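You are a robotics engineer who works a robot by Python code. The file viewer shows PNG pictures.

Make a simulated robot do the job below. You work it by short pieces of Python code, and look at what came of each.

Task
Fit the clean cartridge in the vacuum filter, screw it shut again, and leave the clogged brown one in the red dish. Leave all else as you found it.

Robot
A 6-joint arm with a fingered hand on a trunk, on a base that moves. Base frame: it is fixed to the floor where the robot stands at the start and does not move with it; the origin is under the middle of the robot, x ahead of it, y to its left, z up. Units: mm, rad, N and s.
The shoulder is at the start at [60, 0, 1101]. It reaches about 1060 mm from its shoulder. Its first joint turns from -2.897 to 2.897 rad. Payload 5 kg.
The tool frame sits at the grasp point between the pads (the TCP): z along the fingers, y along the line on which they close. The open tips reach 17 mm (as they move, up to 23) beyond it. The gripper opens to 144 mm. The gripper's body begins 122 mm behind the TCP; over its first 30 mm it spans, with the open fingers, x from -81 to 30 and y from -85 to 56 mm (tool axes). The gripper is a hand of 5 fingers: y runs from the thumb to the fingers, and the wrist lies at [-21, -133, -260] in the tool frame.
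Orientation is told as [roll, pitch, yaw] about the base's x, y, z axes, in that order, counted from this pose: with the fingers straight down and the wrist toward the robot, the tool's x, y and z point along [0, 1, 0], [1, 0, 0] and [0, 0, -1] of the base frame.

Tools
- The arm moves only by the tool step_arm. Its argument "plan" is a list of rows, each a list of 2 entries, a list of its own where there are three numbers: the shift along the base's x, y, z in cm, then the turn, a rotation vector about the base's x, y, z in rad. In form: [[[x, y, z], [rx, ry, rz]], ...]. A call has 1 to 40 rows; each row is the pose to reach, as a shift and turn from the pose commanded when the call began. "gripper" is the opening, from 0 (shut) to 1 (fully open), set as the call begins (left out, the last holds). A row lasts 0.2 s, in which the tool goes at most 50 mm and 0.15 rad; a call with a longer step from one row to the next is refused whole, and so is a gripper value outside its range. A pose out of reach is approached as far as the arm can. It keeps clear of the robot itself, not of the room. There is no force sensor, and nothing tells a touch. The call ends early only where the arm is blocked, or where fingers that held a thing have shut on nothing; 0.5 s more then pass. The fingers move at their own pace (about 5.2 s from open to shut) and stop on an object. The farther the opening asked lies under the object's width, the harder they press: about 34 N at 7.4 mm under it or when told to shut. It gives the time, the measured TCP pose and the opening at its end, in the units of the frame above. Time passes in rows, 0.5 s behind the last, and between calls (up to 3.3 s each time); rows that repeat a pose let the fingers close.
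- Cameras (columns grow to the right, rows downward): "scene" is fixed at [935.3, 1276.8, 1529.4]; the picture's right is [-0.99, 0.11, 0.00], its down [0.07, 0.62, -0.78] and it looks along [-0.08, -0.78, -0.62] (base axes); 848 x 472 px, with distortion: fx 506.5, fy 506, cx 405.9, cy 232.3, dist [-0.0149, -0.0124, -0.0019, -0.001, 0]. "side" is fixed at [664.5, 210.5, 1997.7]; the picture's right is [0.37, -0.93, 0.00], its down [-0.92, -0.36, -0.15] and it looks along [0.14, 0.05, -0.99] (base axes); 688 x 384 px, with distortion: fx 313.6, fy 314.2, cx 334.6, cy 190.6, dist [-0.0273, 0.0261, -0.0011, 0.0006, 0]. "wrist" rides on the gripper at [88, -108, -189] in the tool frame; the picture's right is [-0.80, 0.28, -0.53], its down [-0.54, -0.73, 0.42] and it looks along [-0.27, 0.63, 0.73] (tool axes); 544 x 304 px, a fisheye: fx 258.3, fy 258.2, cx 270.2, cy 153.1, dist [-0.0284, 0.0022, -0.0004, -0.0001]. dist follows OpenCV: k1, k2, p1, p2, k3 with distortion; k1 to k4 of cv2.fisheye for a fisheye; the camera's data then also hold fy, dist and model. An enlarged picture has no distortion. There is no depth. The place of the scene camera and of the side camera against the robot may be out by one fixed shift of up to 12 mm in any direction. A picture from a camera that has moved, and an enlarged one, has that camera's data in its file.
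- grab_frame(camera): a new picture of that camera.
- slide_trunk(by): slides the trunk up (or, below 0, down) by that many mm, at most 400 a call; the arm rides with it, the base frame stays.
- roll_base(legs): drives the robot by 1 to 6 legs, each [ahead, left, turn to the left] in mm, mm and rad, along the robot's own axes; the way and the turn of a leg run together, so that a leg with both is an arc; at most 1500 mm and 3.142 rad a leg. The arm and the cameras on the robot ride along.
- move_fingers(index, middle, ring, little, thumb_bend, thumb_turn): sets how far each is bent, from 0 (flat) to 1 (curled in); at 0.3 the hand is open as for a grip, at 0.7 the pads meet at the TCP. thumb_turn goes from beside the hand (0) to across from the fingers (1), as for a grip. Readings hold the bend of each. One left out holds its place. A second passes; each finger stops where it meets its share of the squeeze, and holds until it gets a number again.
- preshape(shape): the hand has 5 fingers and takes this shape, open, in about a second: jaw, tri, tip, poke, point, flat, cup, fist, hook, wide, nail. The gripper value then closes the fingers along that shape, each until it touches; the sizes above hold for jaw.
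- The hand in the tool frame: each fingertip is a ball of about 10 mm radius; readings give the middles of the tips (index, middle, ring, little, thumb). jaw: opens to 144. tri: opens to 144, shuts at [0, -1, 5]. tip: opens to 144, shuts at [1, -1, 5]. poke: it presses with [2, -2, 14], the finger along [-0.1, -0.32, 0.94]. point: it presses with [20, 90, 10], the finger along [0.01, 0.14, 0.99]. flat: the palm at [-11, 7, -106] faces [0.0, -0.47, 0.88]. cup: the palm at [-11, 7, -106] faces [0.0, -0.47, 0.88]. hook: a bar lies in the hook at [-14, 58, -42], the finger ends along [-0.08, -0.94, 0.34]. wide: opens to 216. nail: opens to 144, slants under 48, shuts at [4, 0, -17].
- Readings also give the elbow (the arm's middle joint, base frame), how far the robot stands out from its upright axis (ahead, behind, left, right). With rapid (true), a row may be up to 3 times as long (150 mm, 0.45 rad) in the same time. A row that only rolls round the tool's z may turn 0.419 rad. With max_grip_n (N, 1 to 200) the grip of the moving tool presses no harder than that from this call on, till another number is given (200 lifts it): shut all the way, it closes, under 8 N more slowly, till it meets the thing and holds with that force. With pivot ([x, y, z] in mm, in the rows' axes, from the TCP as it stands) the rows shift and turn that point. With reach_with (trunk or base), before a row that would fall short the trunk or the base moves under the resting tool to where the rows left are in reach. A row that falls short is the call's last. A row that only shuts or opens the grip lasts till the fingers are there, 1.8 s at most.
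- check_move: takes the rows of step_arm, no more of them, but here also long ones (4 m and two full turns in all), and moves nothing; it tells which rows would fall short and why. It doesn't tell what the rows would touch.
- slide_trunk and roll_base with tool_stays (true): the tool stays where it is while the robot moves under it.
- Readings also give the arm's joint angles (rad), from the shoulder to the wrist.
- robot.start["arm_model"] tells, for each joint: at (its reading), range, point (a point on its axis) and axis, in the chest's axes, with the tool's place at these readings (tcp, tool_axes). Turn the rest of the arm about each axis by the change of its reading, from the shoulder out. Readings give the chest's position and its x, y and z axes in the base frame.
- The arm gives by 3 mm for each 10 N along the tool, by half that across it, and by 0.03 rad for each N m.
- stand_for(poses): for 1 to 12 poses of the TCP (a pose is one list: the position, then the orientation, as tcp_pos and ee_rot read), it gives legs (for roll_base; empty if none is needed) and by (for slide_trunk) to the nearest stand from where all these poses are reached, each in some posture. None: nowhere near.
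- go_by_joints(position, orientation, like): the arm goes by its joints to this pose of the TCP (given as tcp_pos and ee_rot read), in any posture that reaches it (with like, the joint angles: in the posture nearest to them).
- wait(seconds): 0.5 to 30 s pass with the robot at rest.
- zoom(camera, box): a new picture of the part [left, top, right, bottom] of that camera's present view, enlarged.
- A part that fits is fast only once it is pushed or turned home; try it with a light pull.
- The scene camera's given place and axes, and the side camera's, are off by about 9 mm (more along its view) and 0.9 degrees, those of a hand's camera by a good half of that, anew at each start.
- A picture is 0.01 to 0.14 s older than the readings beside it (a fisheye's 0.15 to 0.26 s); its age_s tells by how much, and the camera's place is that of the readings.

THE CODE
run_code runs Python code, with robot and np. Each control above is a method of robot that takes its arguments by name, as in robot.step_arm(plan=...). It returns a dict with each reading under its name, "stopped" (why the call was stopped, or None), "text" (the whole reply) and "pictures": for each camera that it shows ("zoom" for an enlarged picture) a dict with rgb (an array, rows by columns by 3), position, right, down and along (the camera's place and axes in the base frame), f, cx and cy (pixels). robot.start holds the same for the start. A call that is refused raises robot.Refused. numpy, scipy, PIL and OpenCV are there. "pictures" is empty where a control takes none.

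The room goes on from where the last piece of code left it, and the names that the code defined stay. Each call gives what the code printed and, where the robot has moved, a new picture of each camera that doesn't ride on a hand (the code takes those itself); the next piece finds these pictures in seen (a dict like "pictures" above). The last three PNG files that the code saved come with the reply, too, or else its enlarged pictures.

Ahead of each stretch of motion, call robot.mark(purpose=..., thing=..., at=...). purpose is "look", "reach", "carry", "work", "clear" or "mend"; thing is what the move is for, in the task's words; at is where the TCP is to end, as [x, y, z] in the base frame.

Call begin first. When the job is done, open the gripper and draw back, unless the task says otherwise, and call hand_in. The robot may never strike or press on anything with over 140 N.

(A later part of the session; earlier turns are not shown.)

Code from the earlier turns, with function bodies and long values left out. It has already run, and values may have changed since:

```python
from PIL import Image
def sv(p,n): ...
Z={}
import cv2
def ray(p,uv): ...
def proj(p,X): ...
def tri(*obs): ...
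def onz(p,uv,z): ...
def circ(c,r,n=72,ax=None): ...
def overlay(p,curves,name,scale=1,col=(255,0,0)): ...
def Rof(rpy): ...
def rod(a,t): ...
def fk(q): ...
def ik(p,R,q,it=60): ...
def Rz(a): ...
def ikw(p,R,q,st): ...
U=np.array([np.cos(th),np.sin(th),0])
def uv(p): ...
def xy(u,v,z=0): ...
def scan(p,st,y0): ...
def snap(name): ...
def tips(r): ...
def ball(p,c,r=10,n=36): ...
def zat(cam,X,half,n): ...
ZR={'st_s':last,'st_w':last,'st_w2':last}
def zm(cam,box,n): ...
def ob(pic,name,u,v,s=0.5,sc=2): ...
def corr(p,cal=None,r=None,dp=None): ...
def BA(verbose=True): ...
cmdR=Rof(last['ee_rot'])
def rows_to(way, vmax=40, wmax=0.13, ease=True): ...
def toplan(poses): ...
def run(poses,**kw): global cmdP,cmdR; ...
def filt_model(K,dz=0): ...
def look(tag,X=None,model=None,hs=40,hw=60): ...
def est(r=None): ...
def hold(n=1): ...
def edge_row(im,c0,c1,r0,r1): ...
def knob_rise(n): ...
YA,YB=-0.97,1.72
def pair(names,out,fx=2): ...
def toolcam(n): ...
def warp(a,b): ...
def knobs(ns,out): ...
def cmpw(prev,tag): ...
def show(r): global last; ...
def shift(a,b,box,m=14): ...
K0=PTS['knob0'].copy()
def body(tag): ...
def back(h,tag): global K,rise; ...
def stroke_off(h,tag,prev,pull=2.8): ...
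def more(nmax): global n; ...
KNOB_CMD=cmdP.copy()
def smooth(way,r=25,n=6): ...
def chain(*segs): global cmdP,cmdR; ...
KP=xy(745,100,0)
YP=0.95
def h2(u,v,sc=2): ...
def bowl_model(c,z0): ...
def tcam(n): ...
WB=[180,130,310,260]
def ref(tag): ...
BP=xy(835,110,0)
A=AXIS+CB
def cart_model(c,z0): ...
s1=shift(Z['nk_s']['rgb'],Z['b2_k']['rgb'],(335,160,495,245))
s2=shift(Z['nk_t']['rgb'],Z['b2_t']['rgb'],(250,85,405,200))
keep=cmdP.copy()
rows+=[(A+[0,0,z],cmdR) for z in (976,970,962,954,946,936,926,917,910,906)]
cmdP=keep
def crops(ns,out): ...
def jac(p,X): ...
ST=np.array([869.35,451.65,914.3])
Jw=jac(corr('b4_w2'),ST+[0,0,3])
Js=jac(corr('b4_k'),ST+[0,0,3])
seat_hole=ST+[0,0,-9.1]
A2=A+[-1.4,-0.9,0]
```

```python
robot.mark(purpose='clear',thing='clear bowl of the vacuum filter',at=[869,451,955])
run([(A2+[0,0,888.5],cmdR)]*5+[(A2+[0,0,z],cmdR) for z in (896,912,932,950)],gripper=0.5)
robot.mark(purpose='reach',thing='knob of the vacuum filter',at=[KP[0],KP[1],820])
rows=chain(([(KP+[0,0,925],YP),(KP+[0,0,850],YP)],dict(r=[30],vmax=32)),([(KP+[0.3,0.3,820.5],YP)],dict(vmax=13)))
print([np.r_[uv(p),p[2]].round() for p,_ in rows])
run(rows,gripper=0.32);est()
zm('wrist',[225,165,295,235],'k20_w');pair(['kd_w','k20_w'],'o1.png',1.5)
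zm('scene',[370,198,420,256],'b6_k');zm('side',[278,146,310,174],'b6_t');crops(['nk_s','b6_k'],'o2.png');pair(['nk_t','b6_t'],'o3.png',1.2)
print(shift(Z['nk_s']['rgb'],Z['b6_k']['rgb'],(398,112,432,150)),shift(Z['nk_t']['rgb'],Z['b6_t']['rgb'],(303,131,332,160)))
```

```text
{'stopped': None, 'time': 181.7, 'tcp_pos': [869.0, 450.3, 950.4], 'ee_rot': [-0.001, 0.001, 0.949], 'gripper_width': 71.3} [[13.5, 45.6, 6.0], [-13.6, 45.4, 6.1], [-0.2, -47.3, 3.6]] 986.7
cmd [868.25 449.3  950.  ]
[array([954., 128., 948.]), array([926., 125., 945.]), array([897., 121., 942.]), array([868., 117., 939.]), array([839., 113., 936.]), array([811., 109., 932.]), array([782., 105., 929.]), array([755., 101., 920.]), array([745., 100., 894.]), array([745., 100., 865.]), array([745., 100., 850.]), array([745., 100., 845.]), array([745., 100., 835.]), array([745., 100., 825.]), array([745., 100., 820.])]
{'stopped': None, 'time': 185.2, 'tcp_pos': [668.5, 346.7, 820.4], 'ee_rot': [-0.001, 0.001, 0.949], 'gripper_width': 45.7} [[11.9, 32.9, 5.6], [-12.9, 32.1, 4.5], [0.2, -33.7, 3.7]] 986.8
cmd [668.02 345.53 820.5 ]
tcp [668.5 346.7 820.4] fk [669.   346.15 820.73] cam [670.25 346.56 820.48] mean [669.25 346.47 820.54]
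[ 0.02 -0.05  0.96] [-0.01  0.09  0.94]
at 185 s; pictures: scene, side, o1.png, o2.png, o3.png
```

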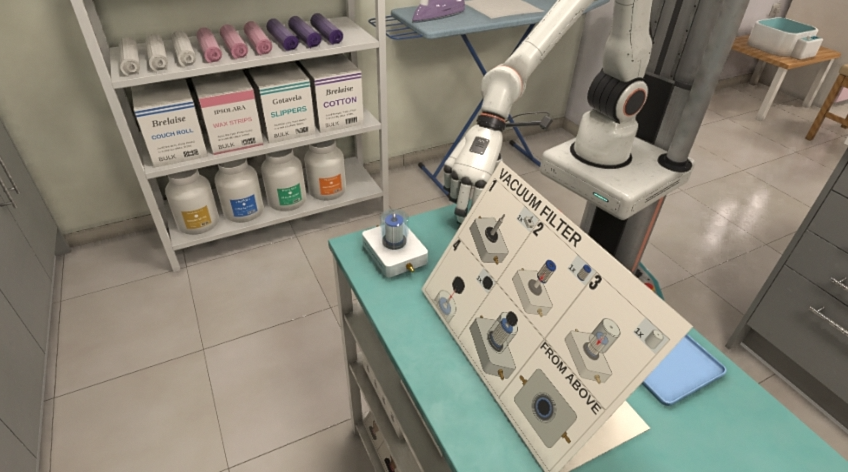

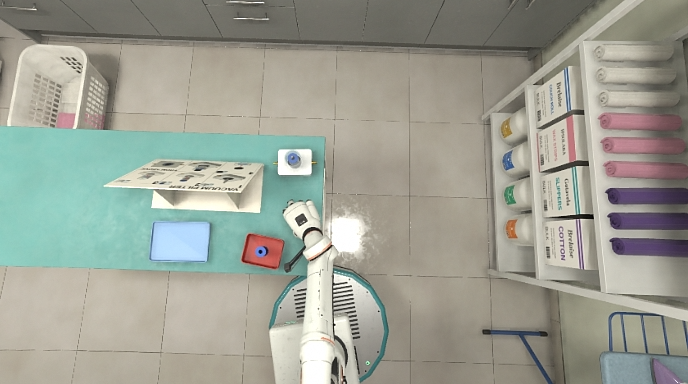

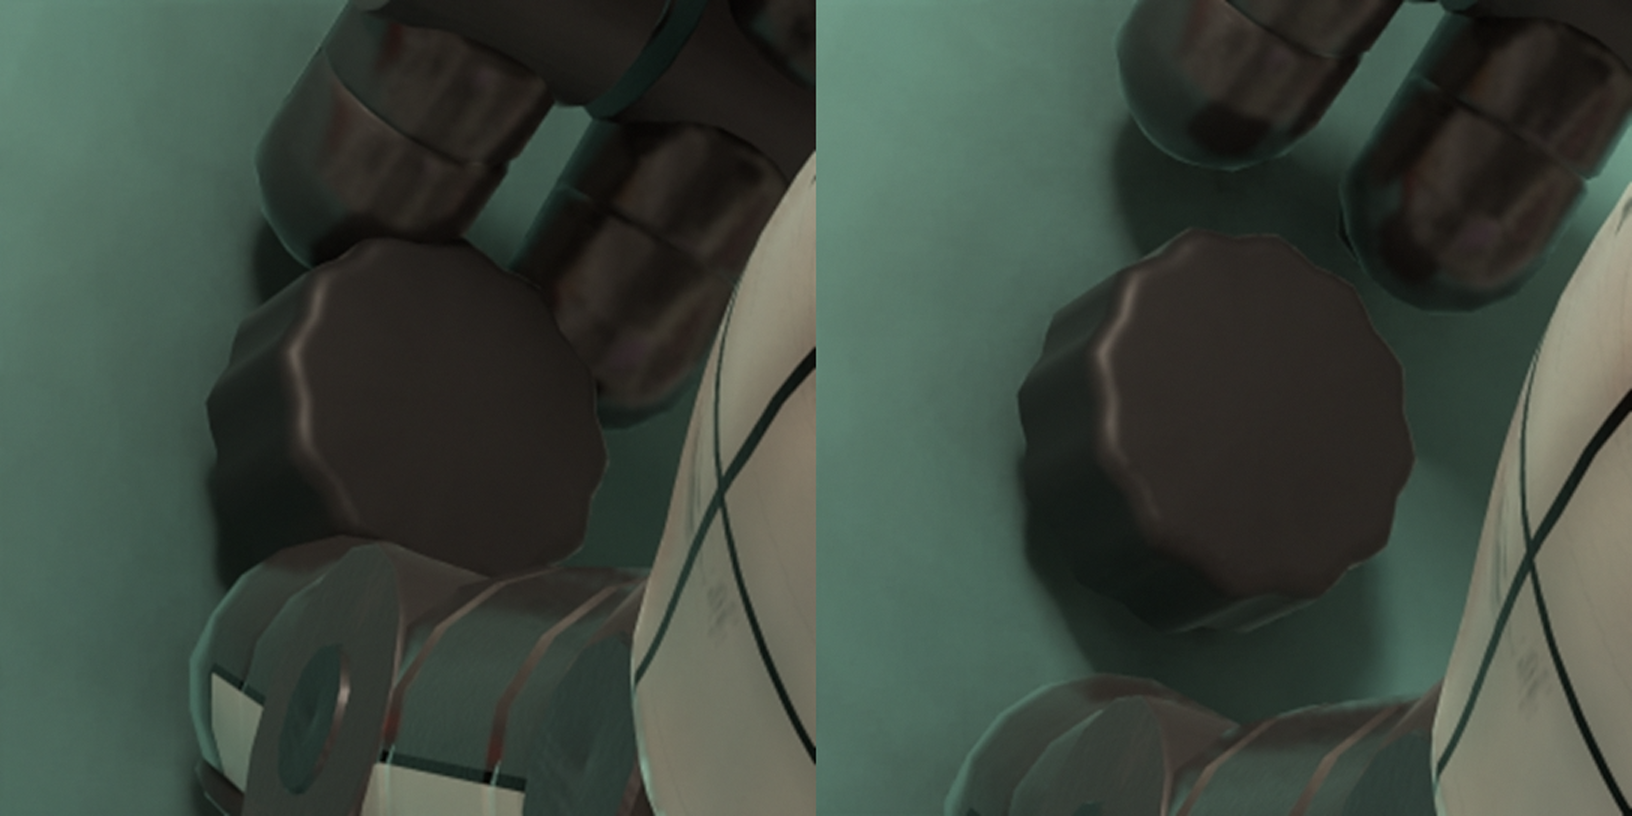

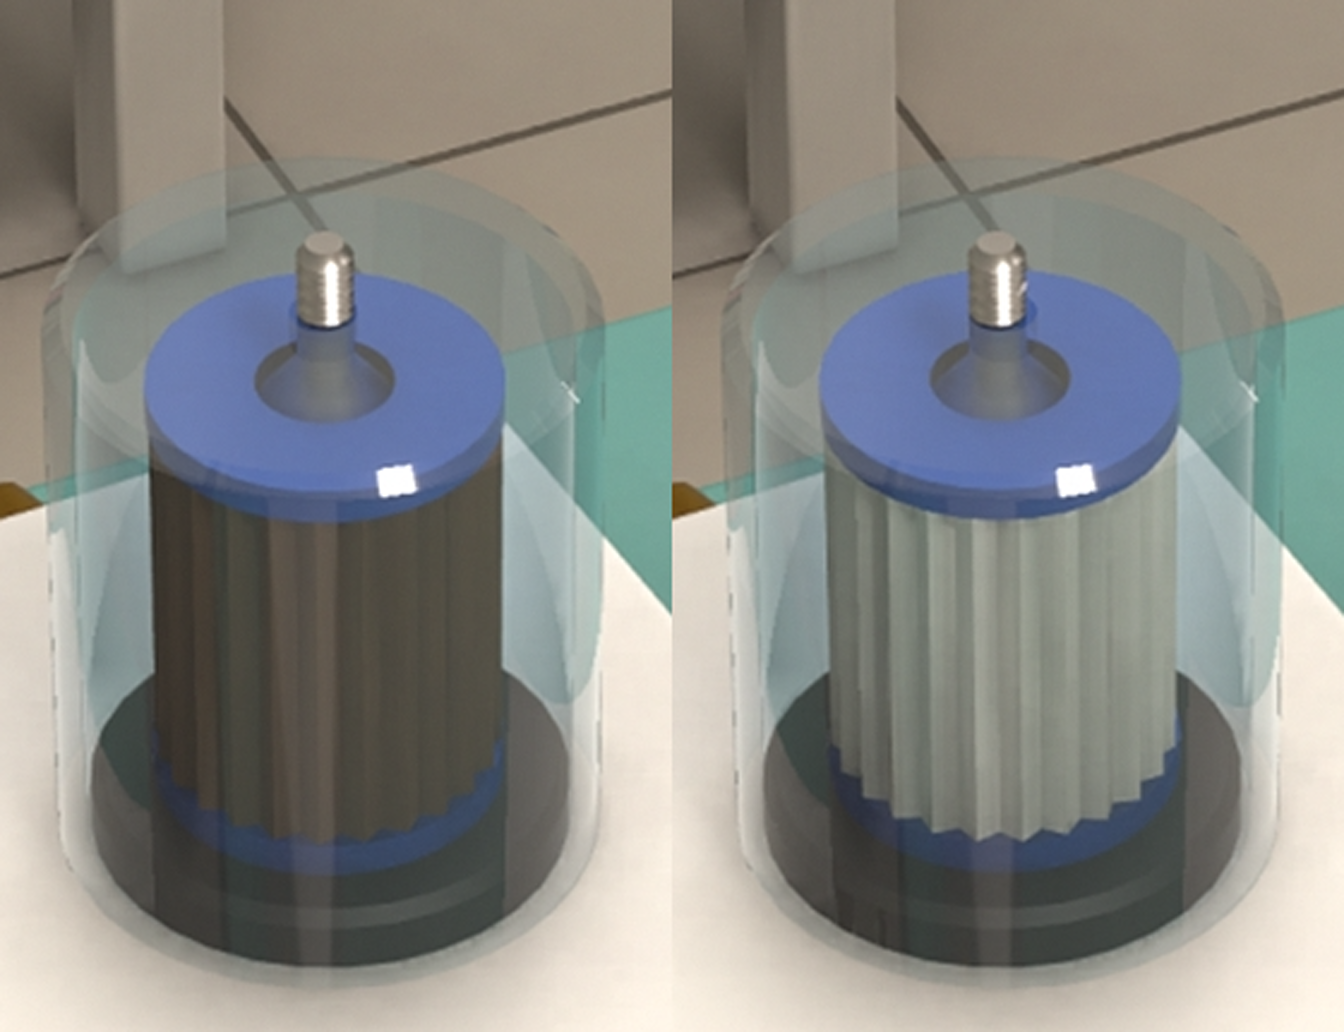

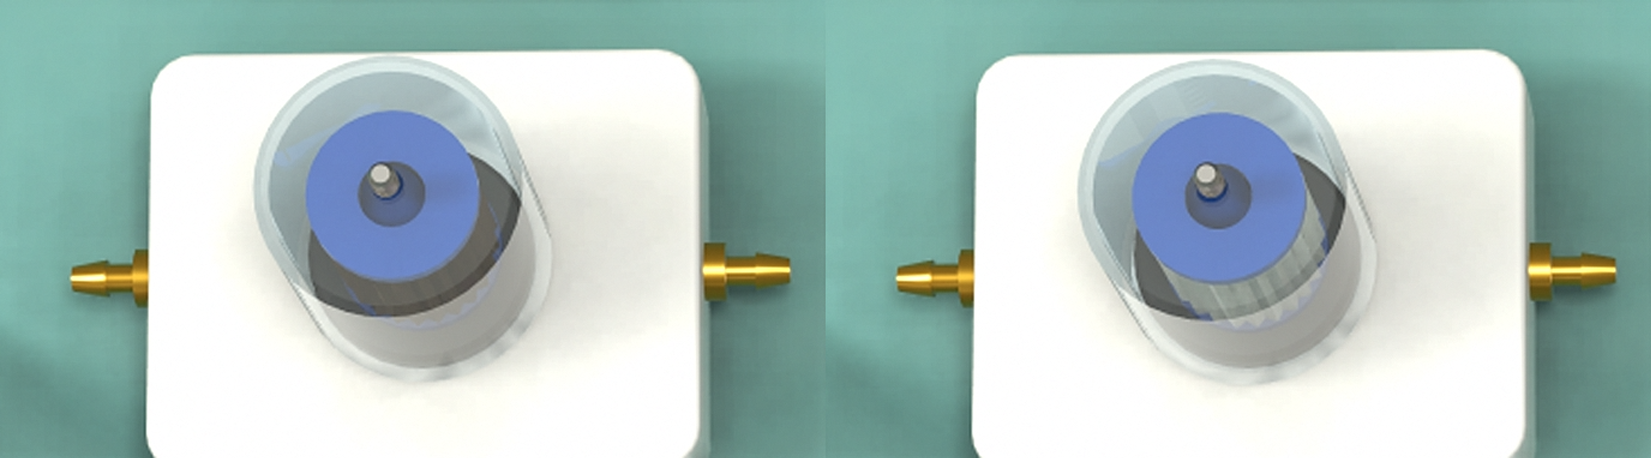

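```python
run(hold(2),gripper=0.0,max_grip_n=25);zm('wrist',[225,165,295,235],'k21_w')
assert 18<last['gripper_width']<28
robot.mark(purpose='carry',thing='knob of the vacuum filter',at=[869,451,927])
KC=np.r_[KNOB_CMD[:2],0]
rows=[(cmdP+[0,0,z],cmdR) for z in (4,16)];keep=cmdP.copy();cmdP=rows[-1][0].copy()
rows+=chain(([(KP+[0,0,900],YP),(KC-60*U+[0,0,968],1.55),(KC+[0,0,966],YB),(KC+[0,0,948],YB)],dict(r=[25,20,15],vmax=28,ease=False)))
rows+=[(KC+[0,0,z],Rof([0,0,YB])) for z in (940,936)];cmdP=keep
print([np.r_[uv(p),p[2]].round() for p,_ in rows])
run(rows);est()
def kref(t):
    zm('wrist',[225,165,295,235],t+'w2');zm('wrist',[180,145,280,225],t+'w');zm('scene',[370,198,420,256],t+'s');zm('side',[278,146,310,174],t+'t')
kref('i0');pair(['e10w2','i0w2'],'o1.png',1.5);crops(['e10s','i0s'],'o2.png');pair(['e10t','i0t'],'o3.png',1.25)
```

```text
{'stopped': None, 'time': 187.1, 'tcp_pos': [668.6, 346.5, 820.5], 'ee_rot': [-0.001, 0.001, 0.949], 'gripper_width': 22.1} [[11.8, 21.5, 6.4], [-12.4, 18.9, 5.3], [0.0, -23.1, 4.6]] 986.8
cmd [668.02 345.53 820.5 ]
[array([745., 100., 824.]), array([745., 100., 836.]), array([745., 100., 862.]), array([748., 101., 887.]), array([766., 104., 906.]), array([788., 108., 918.]), array([811., 113., 928.]), array([835., 117., 937.]), array([858., 122., 947.]), array([881., 126., 957.]), array([905., 130., 965.]), array([931., 131., 967.]), array([957., 131., 966.]), array([969., 131., 948.]), array([969., 131., 940.]), array([969., 131., 936.])]
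{'stopped': None, 'time': 190.7, 'tcp_pos': [868.7, 450.2, 933.8], 'ee_rot': [-0.001, 0.001, 1.723], 'gripper_width': 22.1} [[12.1, 20.2, 5.8], [-12.4, 18.9, 5.3], [0.0, -23.1, 4.6]] 988.2
cmd [867.6  450.05 936.  ]
tcp [868.7 450.2 933.8] fk [868.91 449.96 937.24] cam [871.49 451.39 936.68] mean [869.7  450.51 935.91]
at 191 s; pictures: scene, side, o1.png, o2.png, o3.png
```

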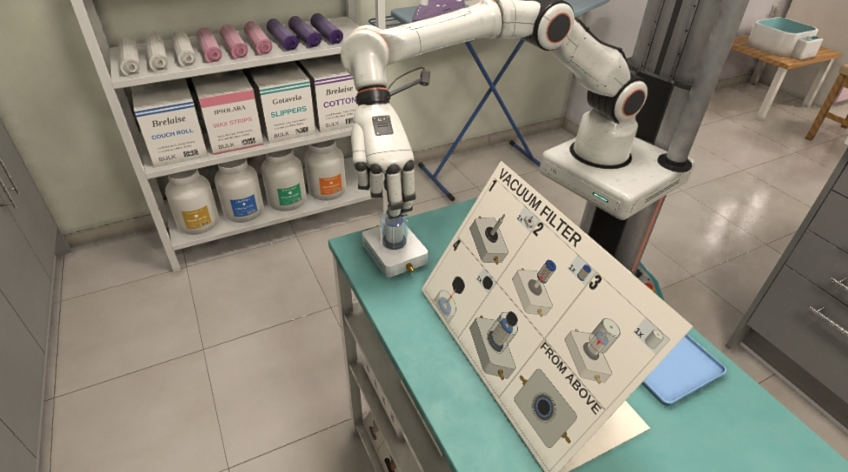

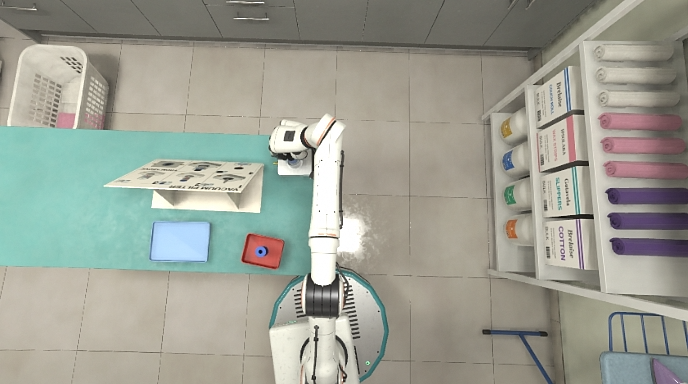

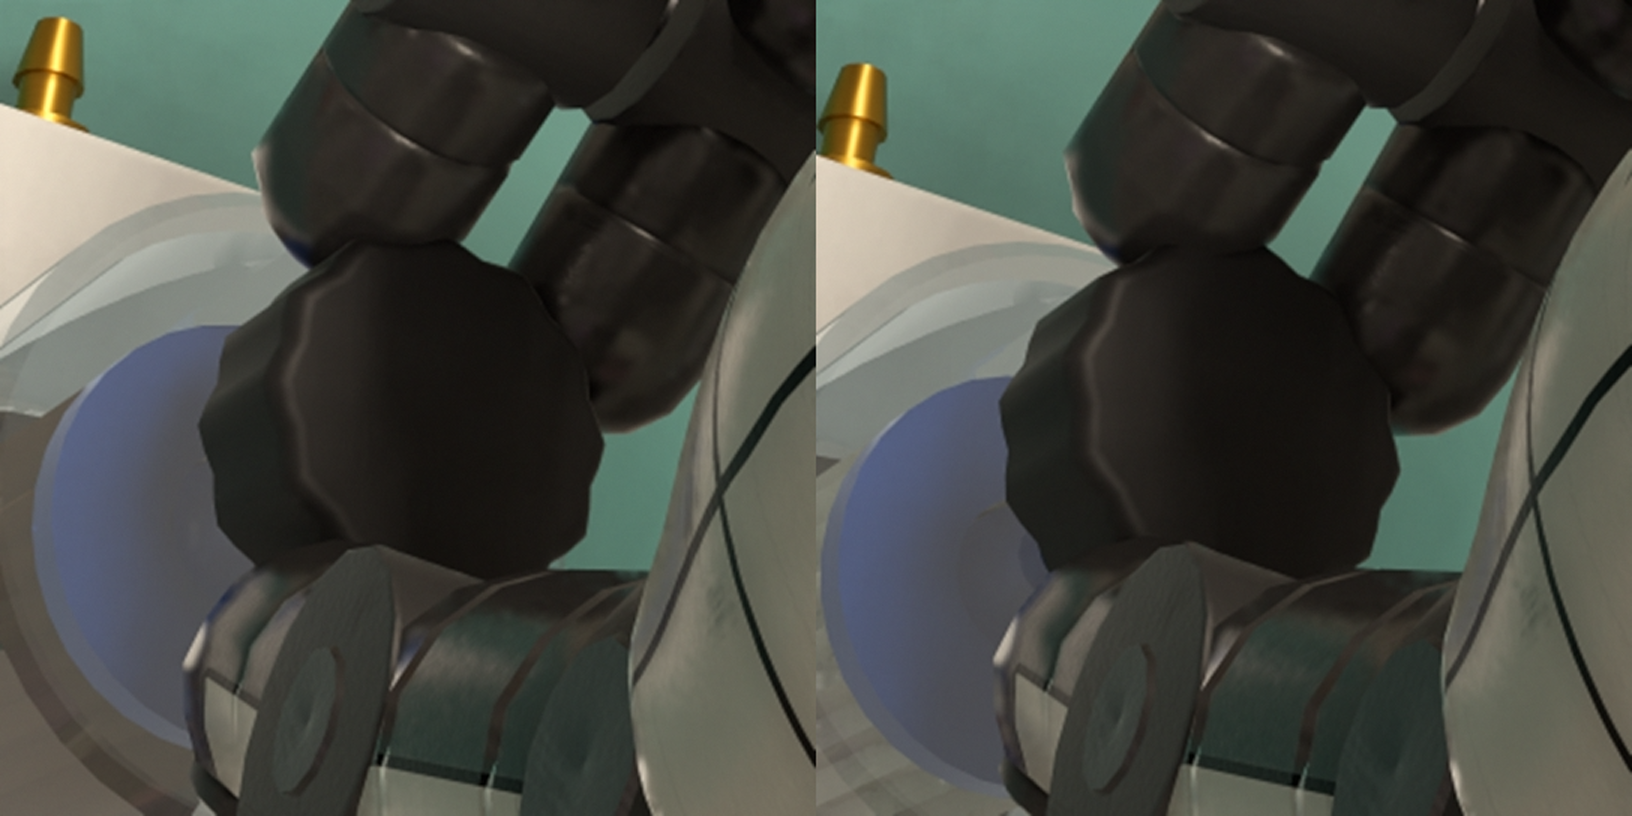

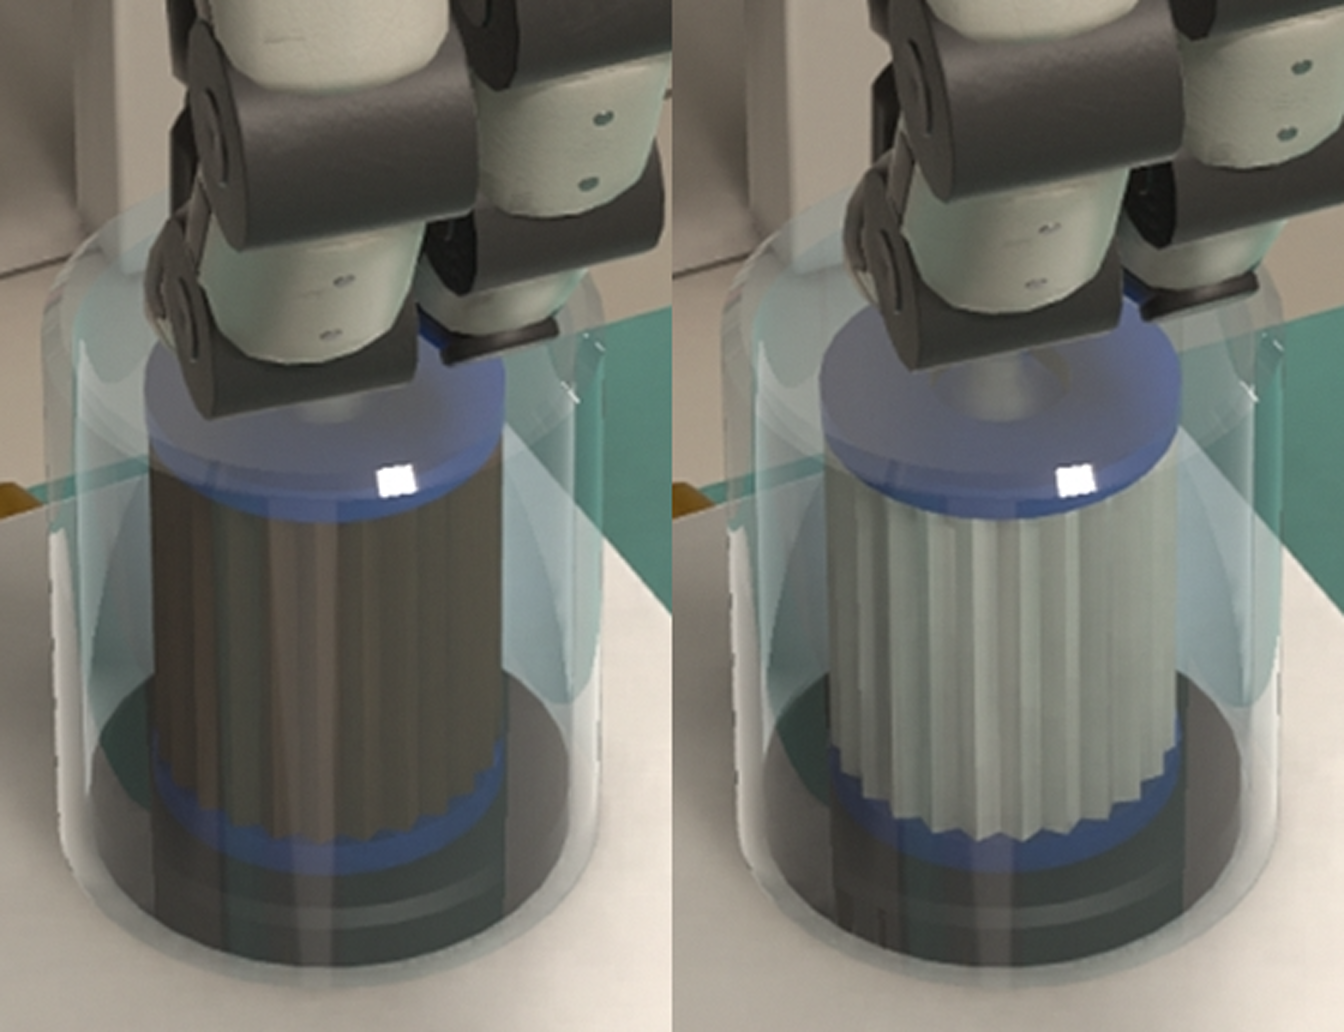

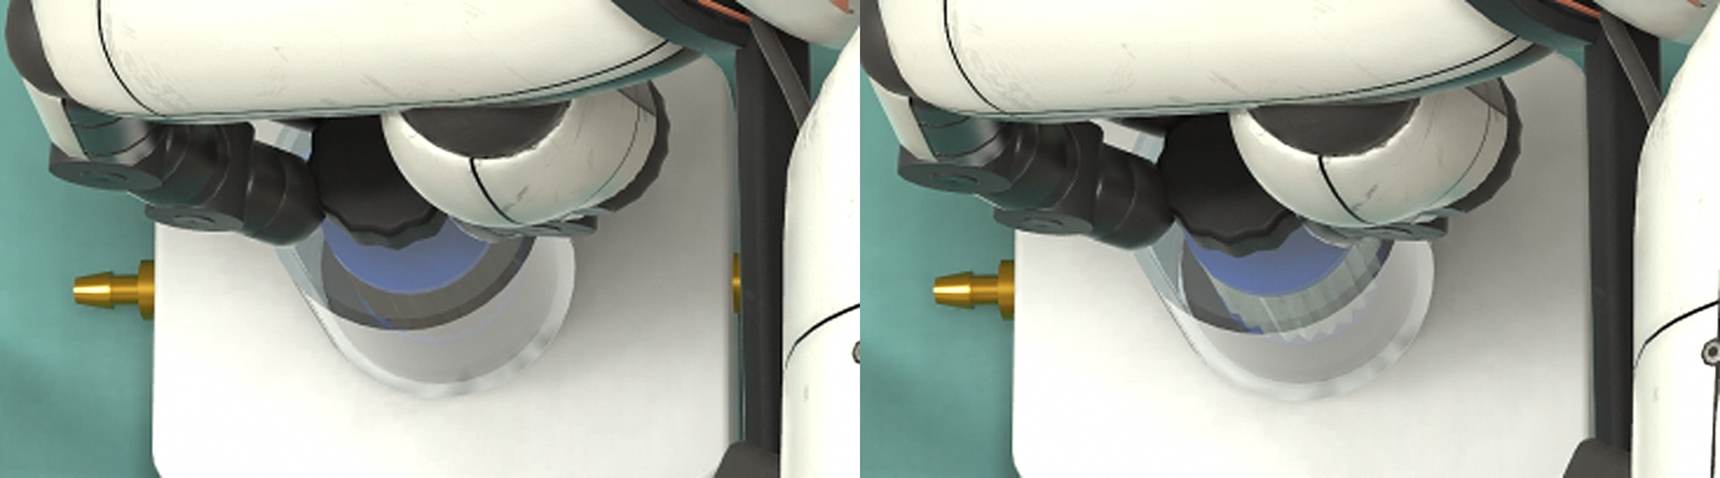

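```python
def handmove(a,b):
    X=tips(ZR[a+'s'])[0]
    s=shift(Z[a+'s']['rgb'],Z[b+'s']['rgb'],(455,135,520,175),30);t=shift(Z[a+'t']['rgb'],Z[b+'t']['rgb'],(170,115,245,200),30)
    M=np.vstack([jac(corr(b+'s'),X),jac(corr(b+'t'),X)]);y=np.r_[s[:2],t[:2]];x=np.linalg.lstsq(M,y,rcond=None)[0]
    print(s,t,'hand',x,'res',M@x-y);return x
hm=handmove('e10','i0')
Jw=jac(corr('i0w2'),ST+[0,0,15]);d=np.array([(184+583)/2-(199+604)/2,(406+470)/2-(427+445)/2])/1.5
for dz in (-0.5,-1,-1.5): print(dz,np.linalg.solve(Jw[:,:2],d-Jw[:,2]*dz))
ims=[]
for n_,zt in [('e10t',930.3),('i0t',935.3)]:
    z=dict(corr(n_));z['rgb']=(255*(z['rgb']/255.)**0.6).astype(np.uint8)
    overlay(z,[circ([ST[0],ST[1],zt],15.6),circ([ST[0],ST[1],zt-12.5],15.6)],'tmp.png',5);ims.append(np.array(Image.open('tmp.png'))[400:1100,1150:1950])
Image.fromarray(np.hstack(ims)).save('o1.png')
z=dict(corr('f2t'));z['rgb']=(255*(z['rgb']/255.)**0.6).astype(np.uint8)
overlay(z,[circ(K0,15.6),circ(K0-[0,0,12.5],15.6)],'tmp.png',5);Image.fromarray(np.array(Image.open('tmp.png'))[400:1200,1200:2000]).save('tmp.png')
```

```text
[ 11.53 -18.9    0.91] [-8.54  2.74  0.96] hand [-2.67  0.38  5.88] res [-0.52 -0.08 -0.29  0.47]
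-0.5 [-1.12 -0.92]
-1 [-0.97 -0.62]
-1.5 [-0.81 -0.32]
at 191 s; pictures: o1.png, tmp.png
```

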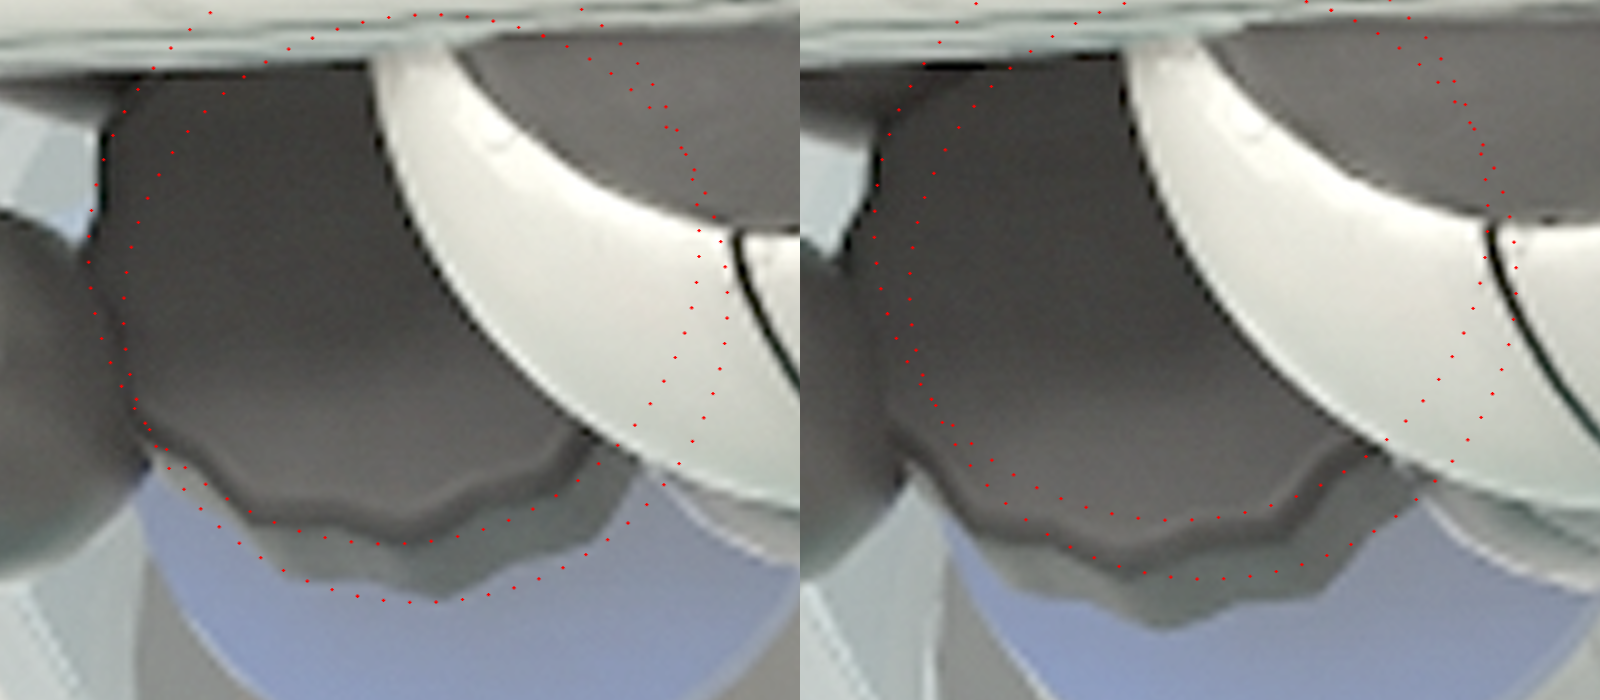

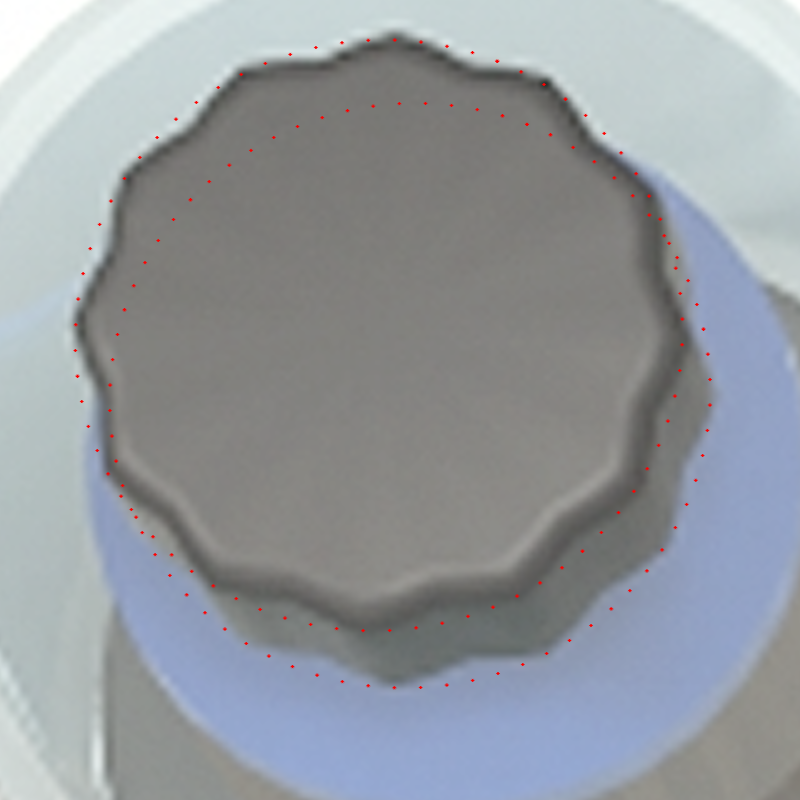

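```python
KC=KC+[3.3,-0.3,0]
run([(KC+[-0.8,0,935.4],cmdR),(KC+[0,0,934.8],cmdR),(KC+[0,0,934.3],cmdR)]);est()
kref('i1');hm=handmove('i0','i1')
def kside(lst,out='o1.png'):
    ims=[]
    for n_,zt in lst:
        z=dict(corr(n_));z['rgb']=(255*(z['rgb']/255.)**0.6).astype(np.uint8)
        overlay(z,[circ([ST[0],ST[1],zt],15.6),circ([ST[0],ST[1],zt-12.5],15.6)],out,5);ims.append(np.array(Image.open(out))[400:1100,1150:1950])
    Image.fromarray(np.hstack(ims)).save(out)
kside([('e10t',930.3),('i1t',935.3+hm[2])])
```

```text
{'stopped': None, 'time': 191.4, 'tcp_pos': [871.4, 450.2, 934.3], 'ee_rot': [-0.001, 0.001, 1.723], 'gripper_width': 22.1} [[12.1, 20.2, 5.8], [-12.4, 18.9, 5.3], [0.0, -23.1, 4.6]] 988.2
cmd [870.9  449.75 934.3 ]
tcp [871.4 450.2 934.3] fk [871.92 450.96 936.1 ] cam [872.89 451.19 935.48] mean [872.07 450.78 935.29]
[-12.62   4.22   0.95] [  3.79 -10.45   0.96] hand [ 3.08  0.37 -0.81] res [ 0.18  0.03  0.1  -0.16]
at 191 s; pictures: scene, side, o1.png
```

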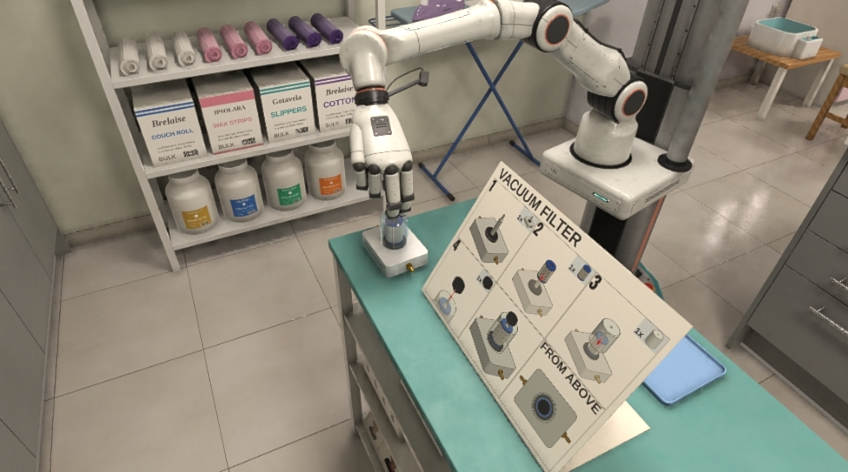

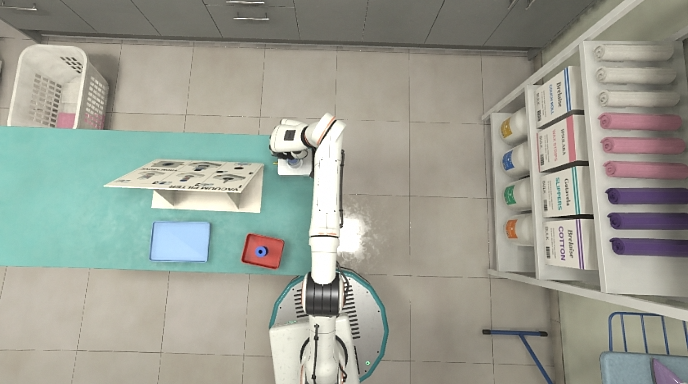

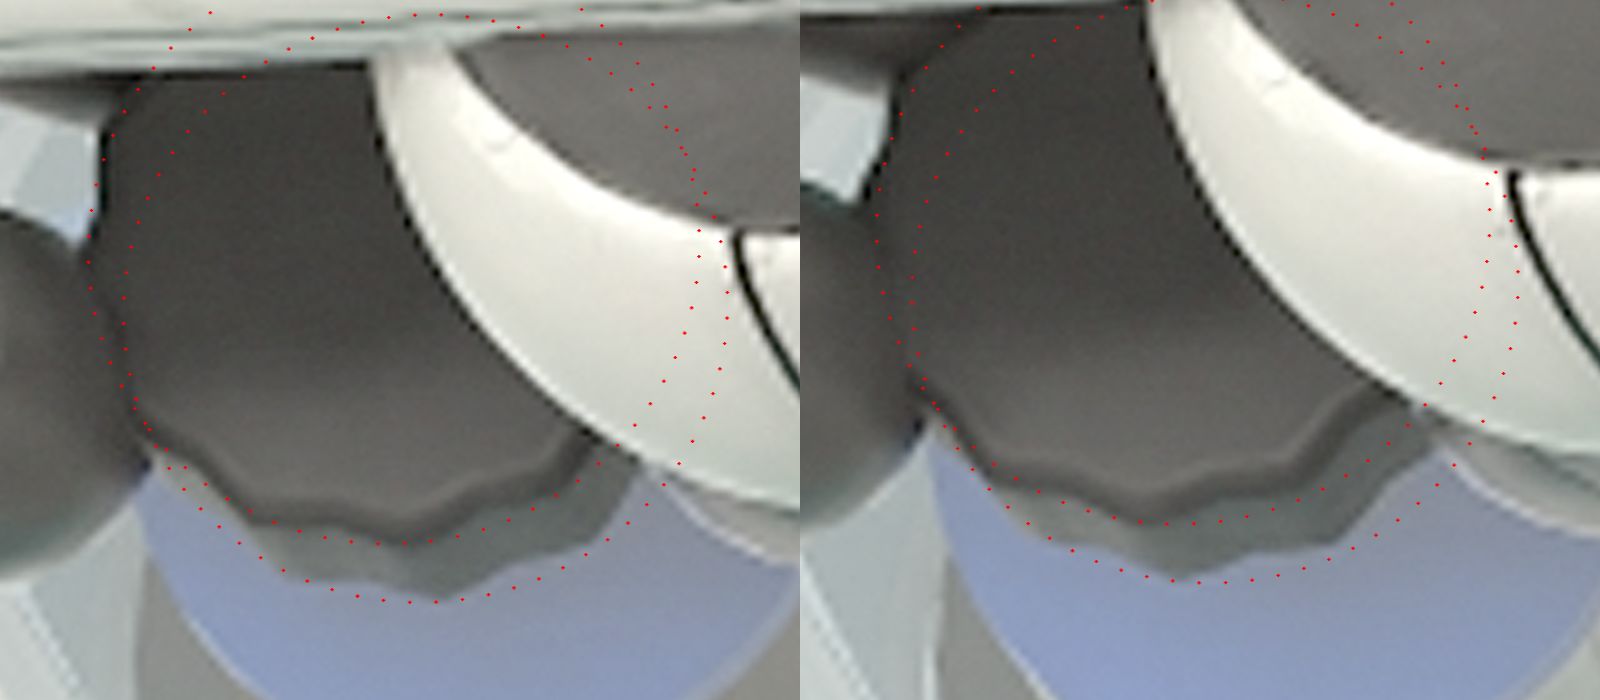

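```python
KC=KC+[0.3,-0.6,0]
run([(KC+[0,0,z],cmdR) for z in (933.5,932.5,931.3,930,928.6,927.3,926.2)]);est()
kref('i2');hm2=handmove('i1','i2');zt=935.3+hm[2]+hm2[2];print(zt)
kside([('e10t',930.3),('i2t',zt)]);pair(['e9w','i2w'],'o2.png',1.5);print(body('i2s')[0])
```

```text
{'stopped': None, 'time': 192.9, 'tcp_pos': [871.0, 449.2, 927.6], 'ee_rot': [0.003, -0.002, 1.723], 'gripper_width': 21.6} [[12.1, 20.2, 5.8], [-12.4, 18.9, 5.3], [1.1, -23.0, 4.2]] 988.3
cmd [871.2  449.15 926.2 ]
tcp [871.  449.2 927.6] fk [872.58 449.17 929.9 ] cam [874.97 451.13 928.35] mean [872.85 449.83 928.62]
[-1.84 17.85  0.96] [9.41 7.18 0.96] hand [ 0.33 -1.44 -6.44] res [ 0.01  0.    0.01 -0.01]
928.0416874109579
[869.02 451.57 923.34]
at 193 s; pictures: scene, side, o1.png, o2.png
```

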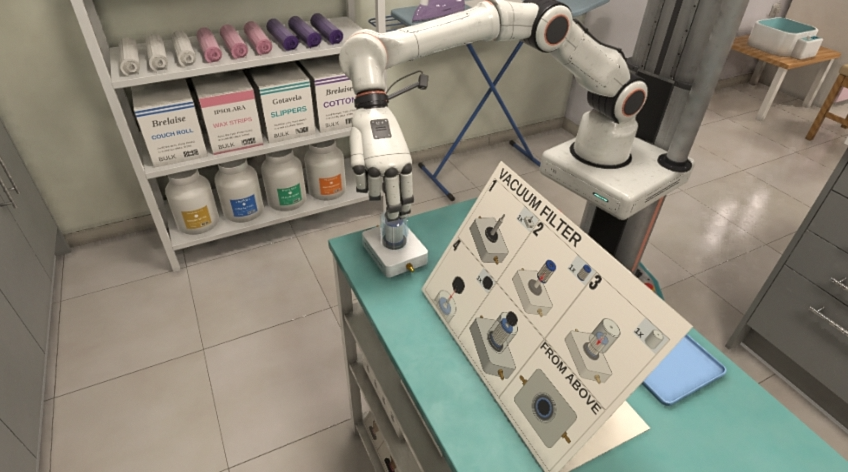

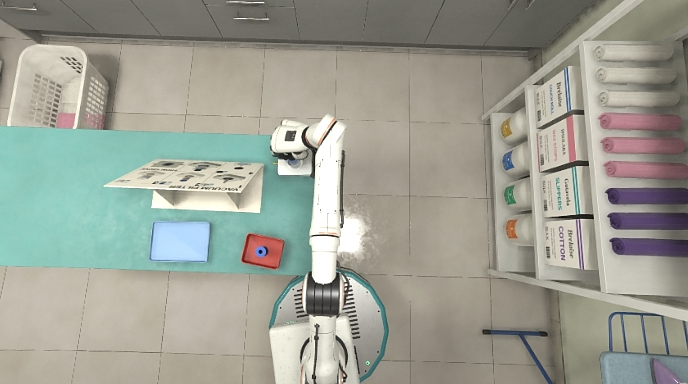

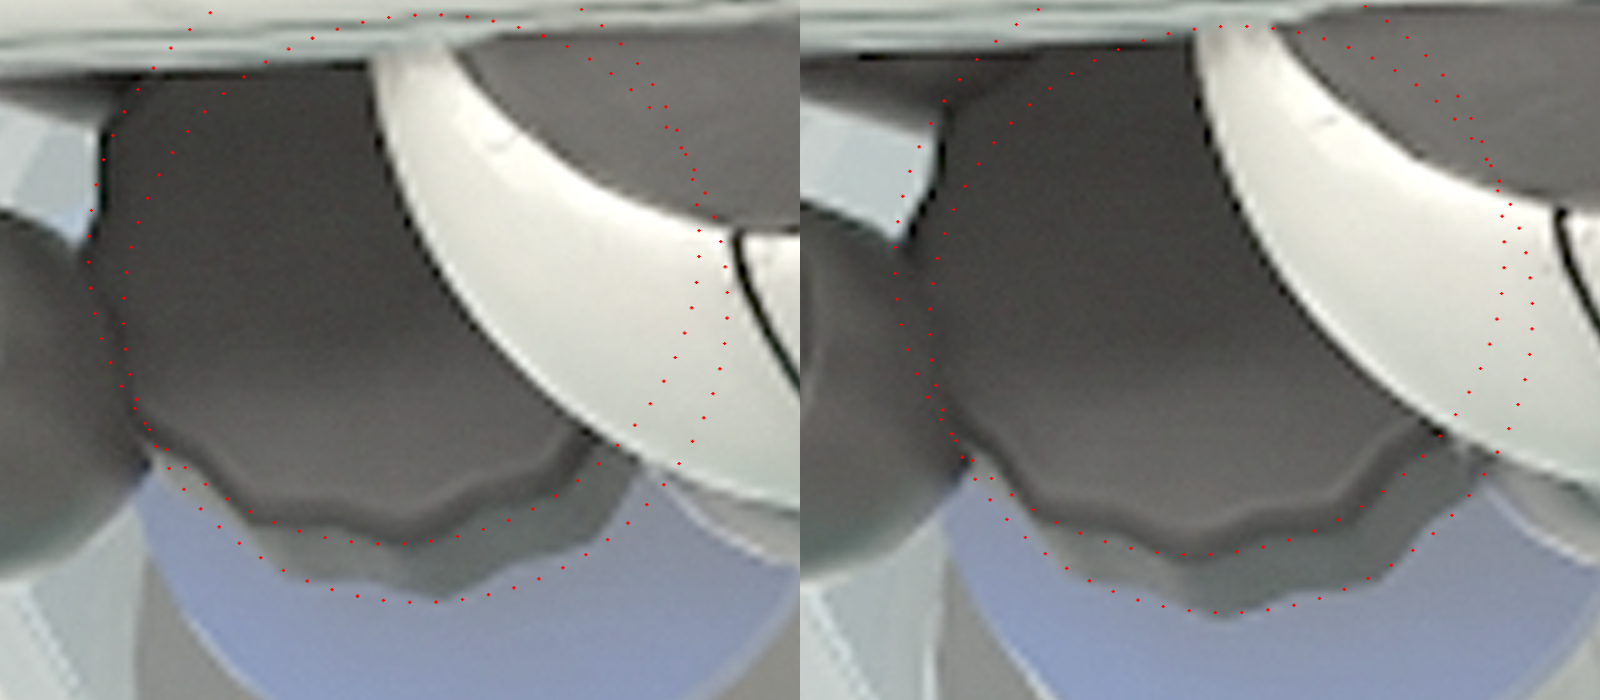

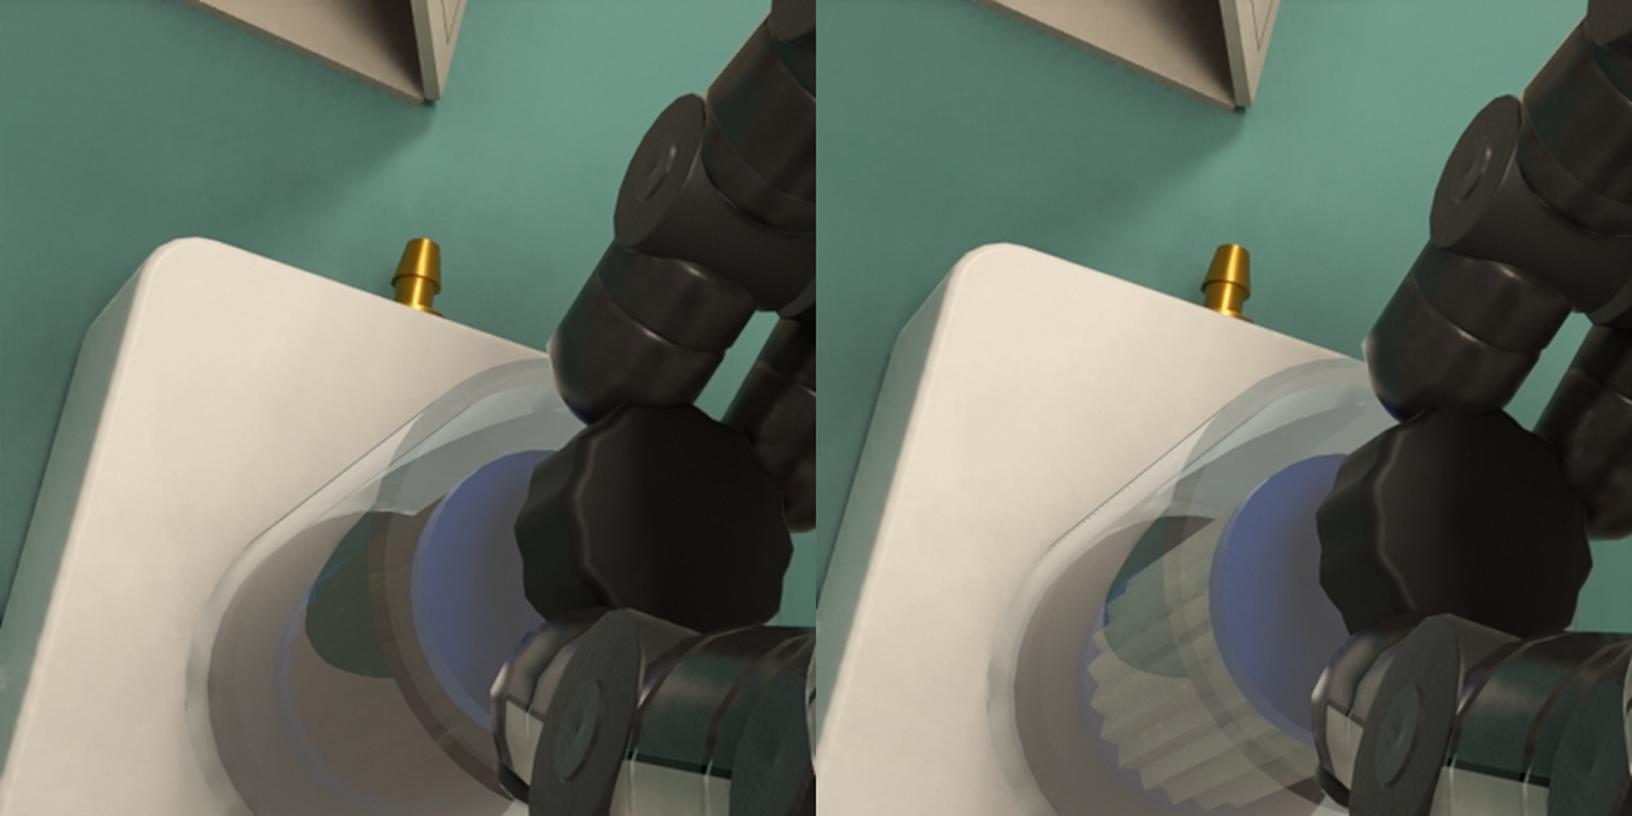

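```python
robot.mark(purpose='work',thing='knob of the vacuum filter (screw shut)',at=[869,451,923])
SS=np.r_[0.5,np.arange(1.5,18.6,1),19]/19
p0=np.array([870.8,449.3,926.2]);p1=np.array([868.1,451.0,925.4])
run([(p0+(p1-p0)*s,Rof([0,0,YB+(YA-YB)*s])) for s in SS]);est()
kref('s1');print(body('s1s'));knobs(['k8','k9','s1s'],'o1.png');pair(['i2w2','s1w2'],'o2.png',1.3)
```

```text
{'stopped': None, 'time': 197.4, 'tcp_pos': [868.7, 450.4, 928.6], 'ee_rot': [-0.001, -0.005, -0.969], 'gripper_width': 21.6} [[13.1, 21.1, 5.5], [-14.5, 19.1, 4.9], [1.2, -21.9, 4.2]] 987.8
cmd [868.1 451.  925.4]
tcp [868.7 450.4 928.6] fk [868.35 449.73 928.03] cam [868.41 450.63 928.43] mean [868.49 450.25 928.35]
(array([869.02, 451.58, 923.34]), np.float64(3.533732535284993))
at 197 s; pictures: scene, side, o1.png, o2.png
```

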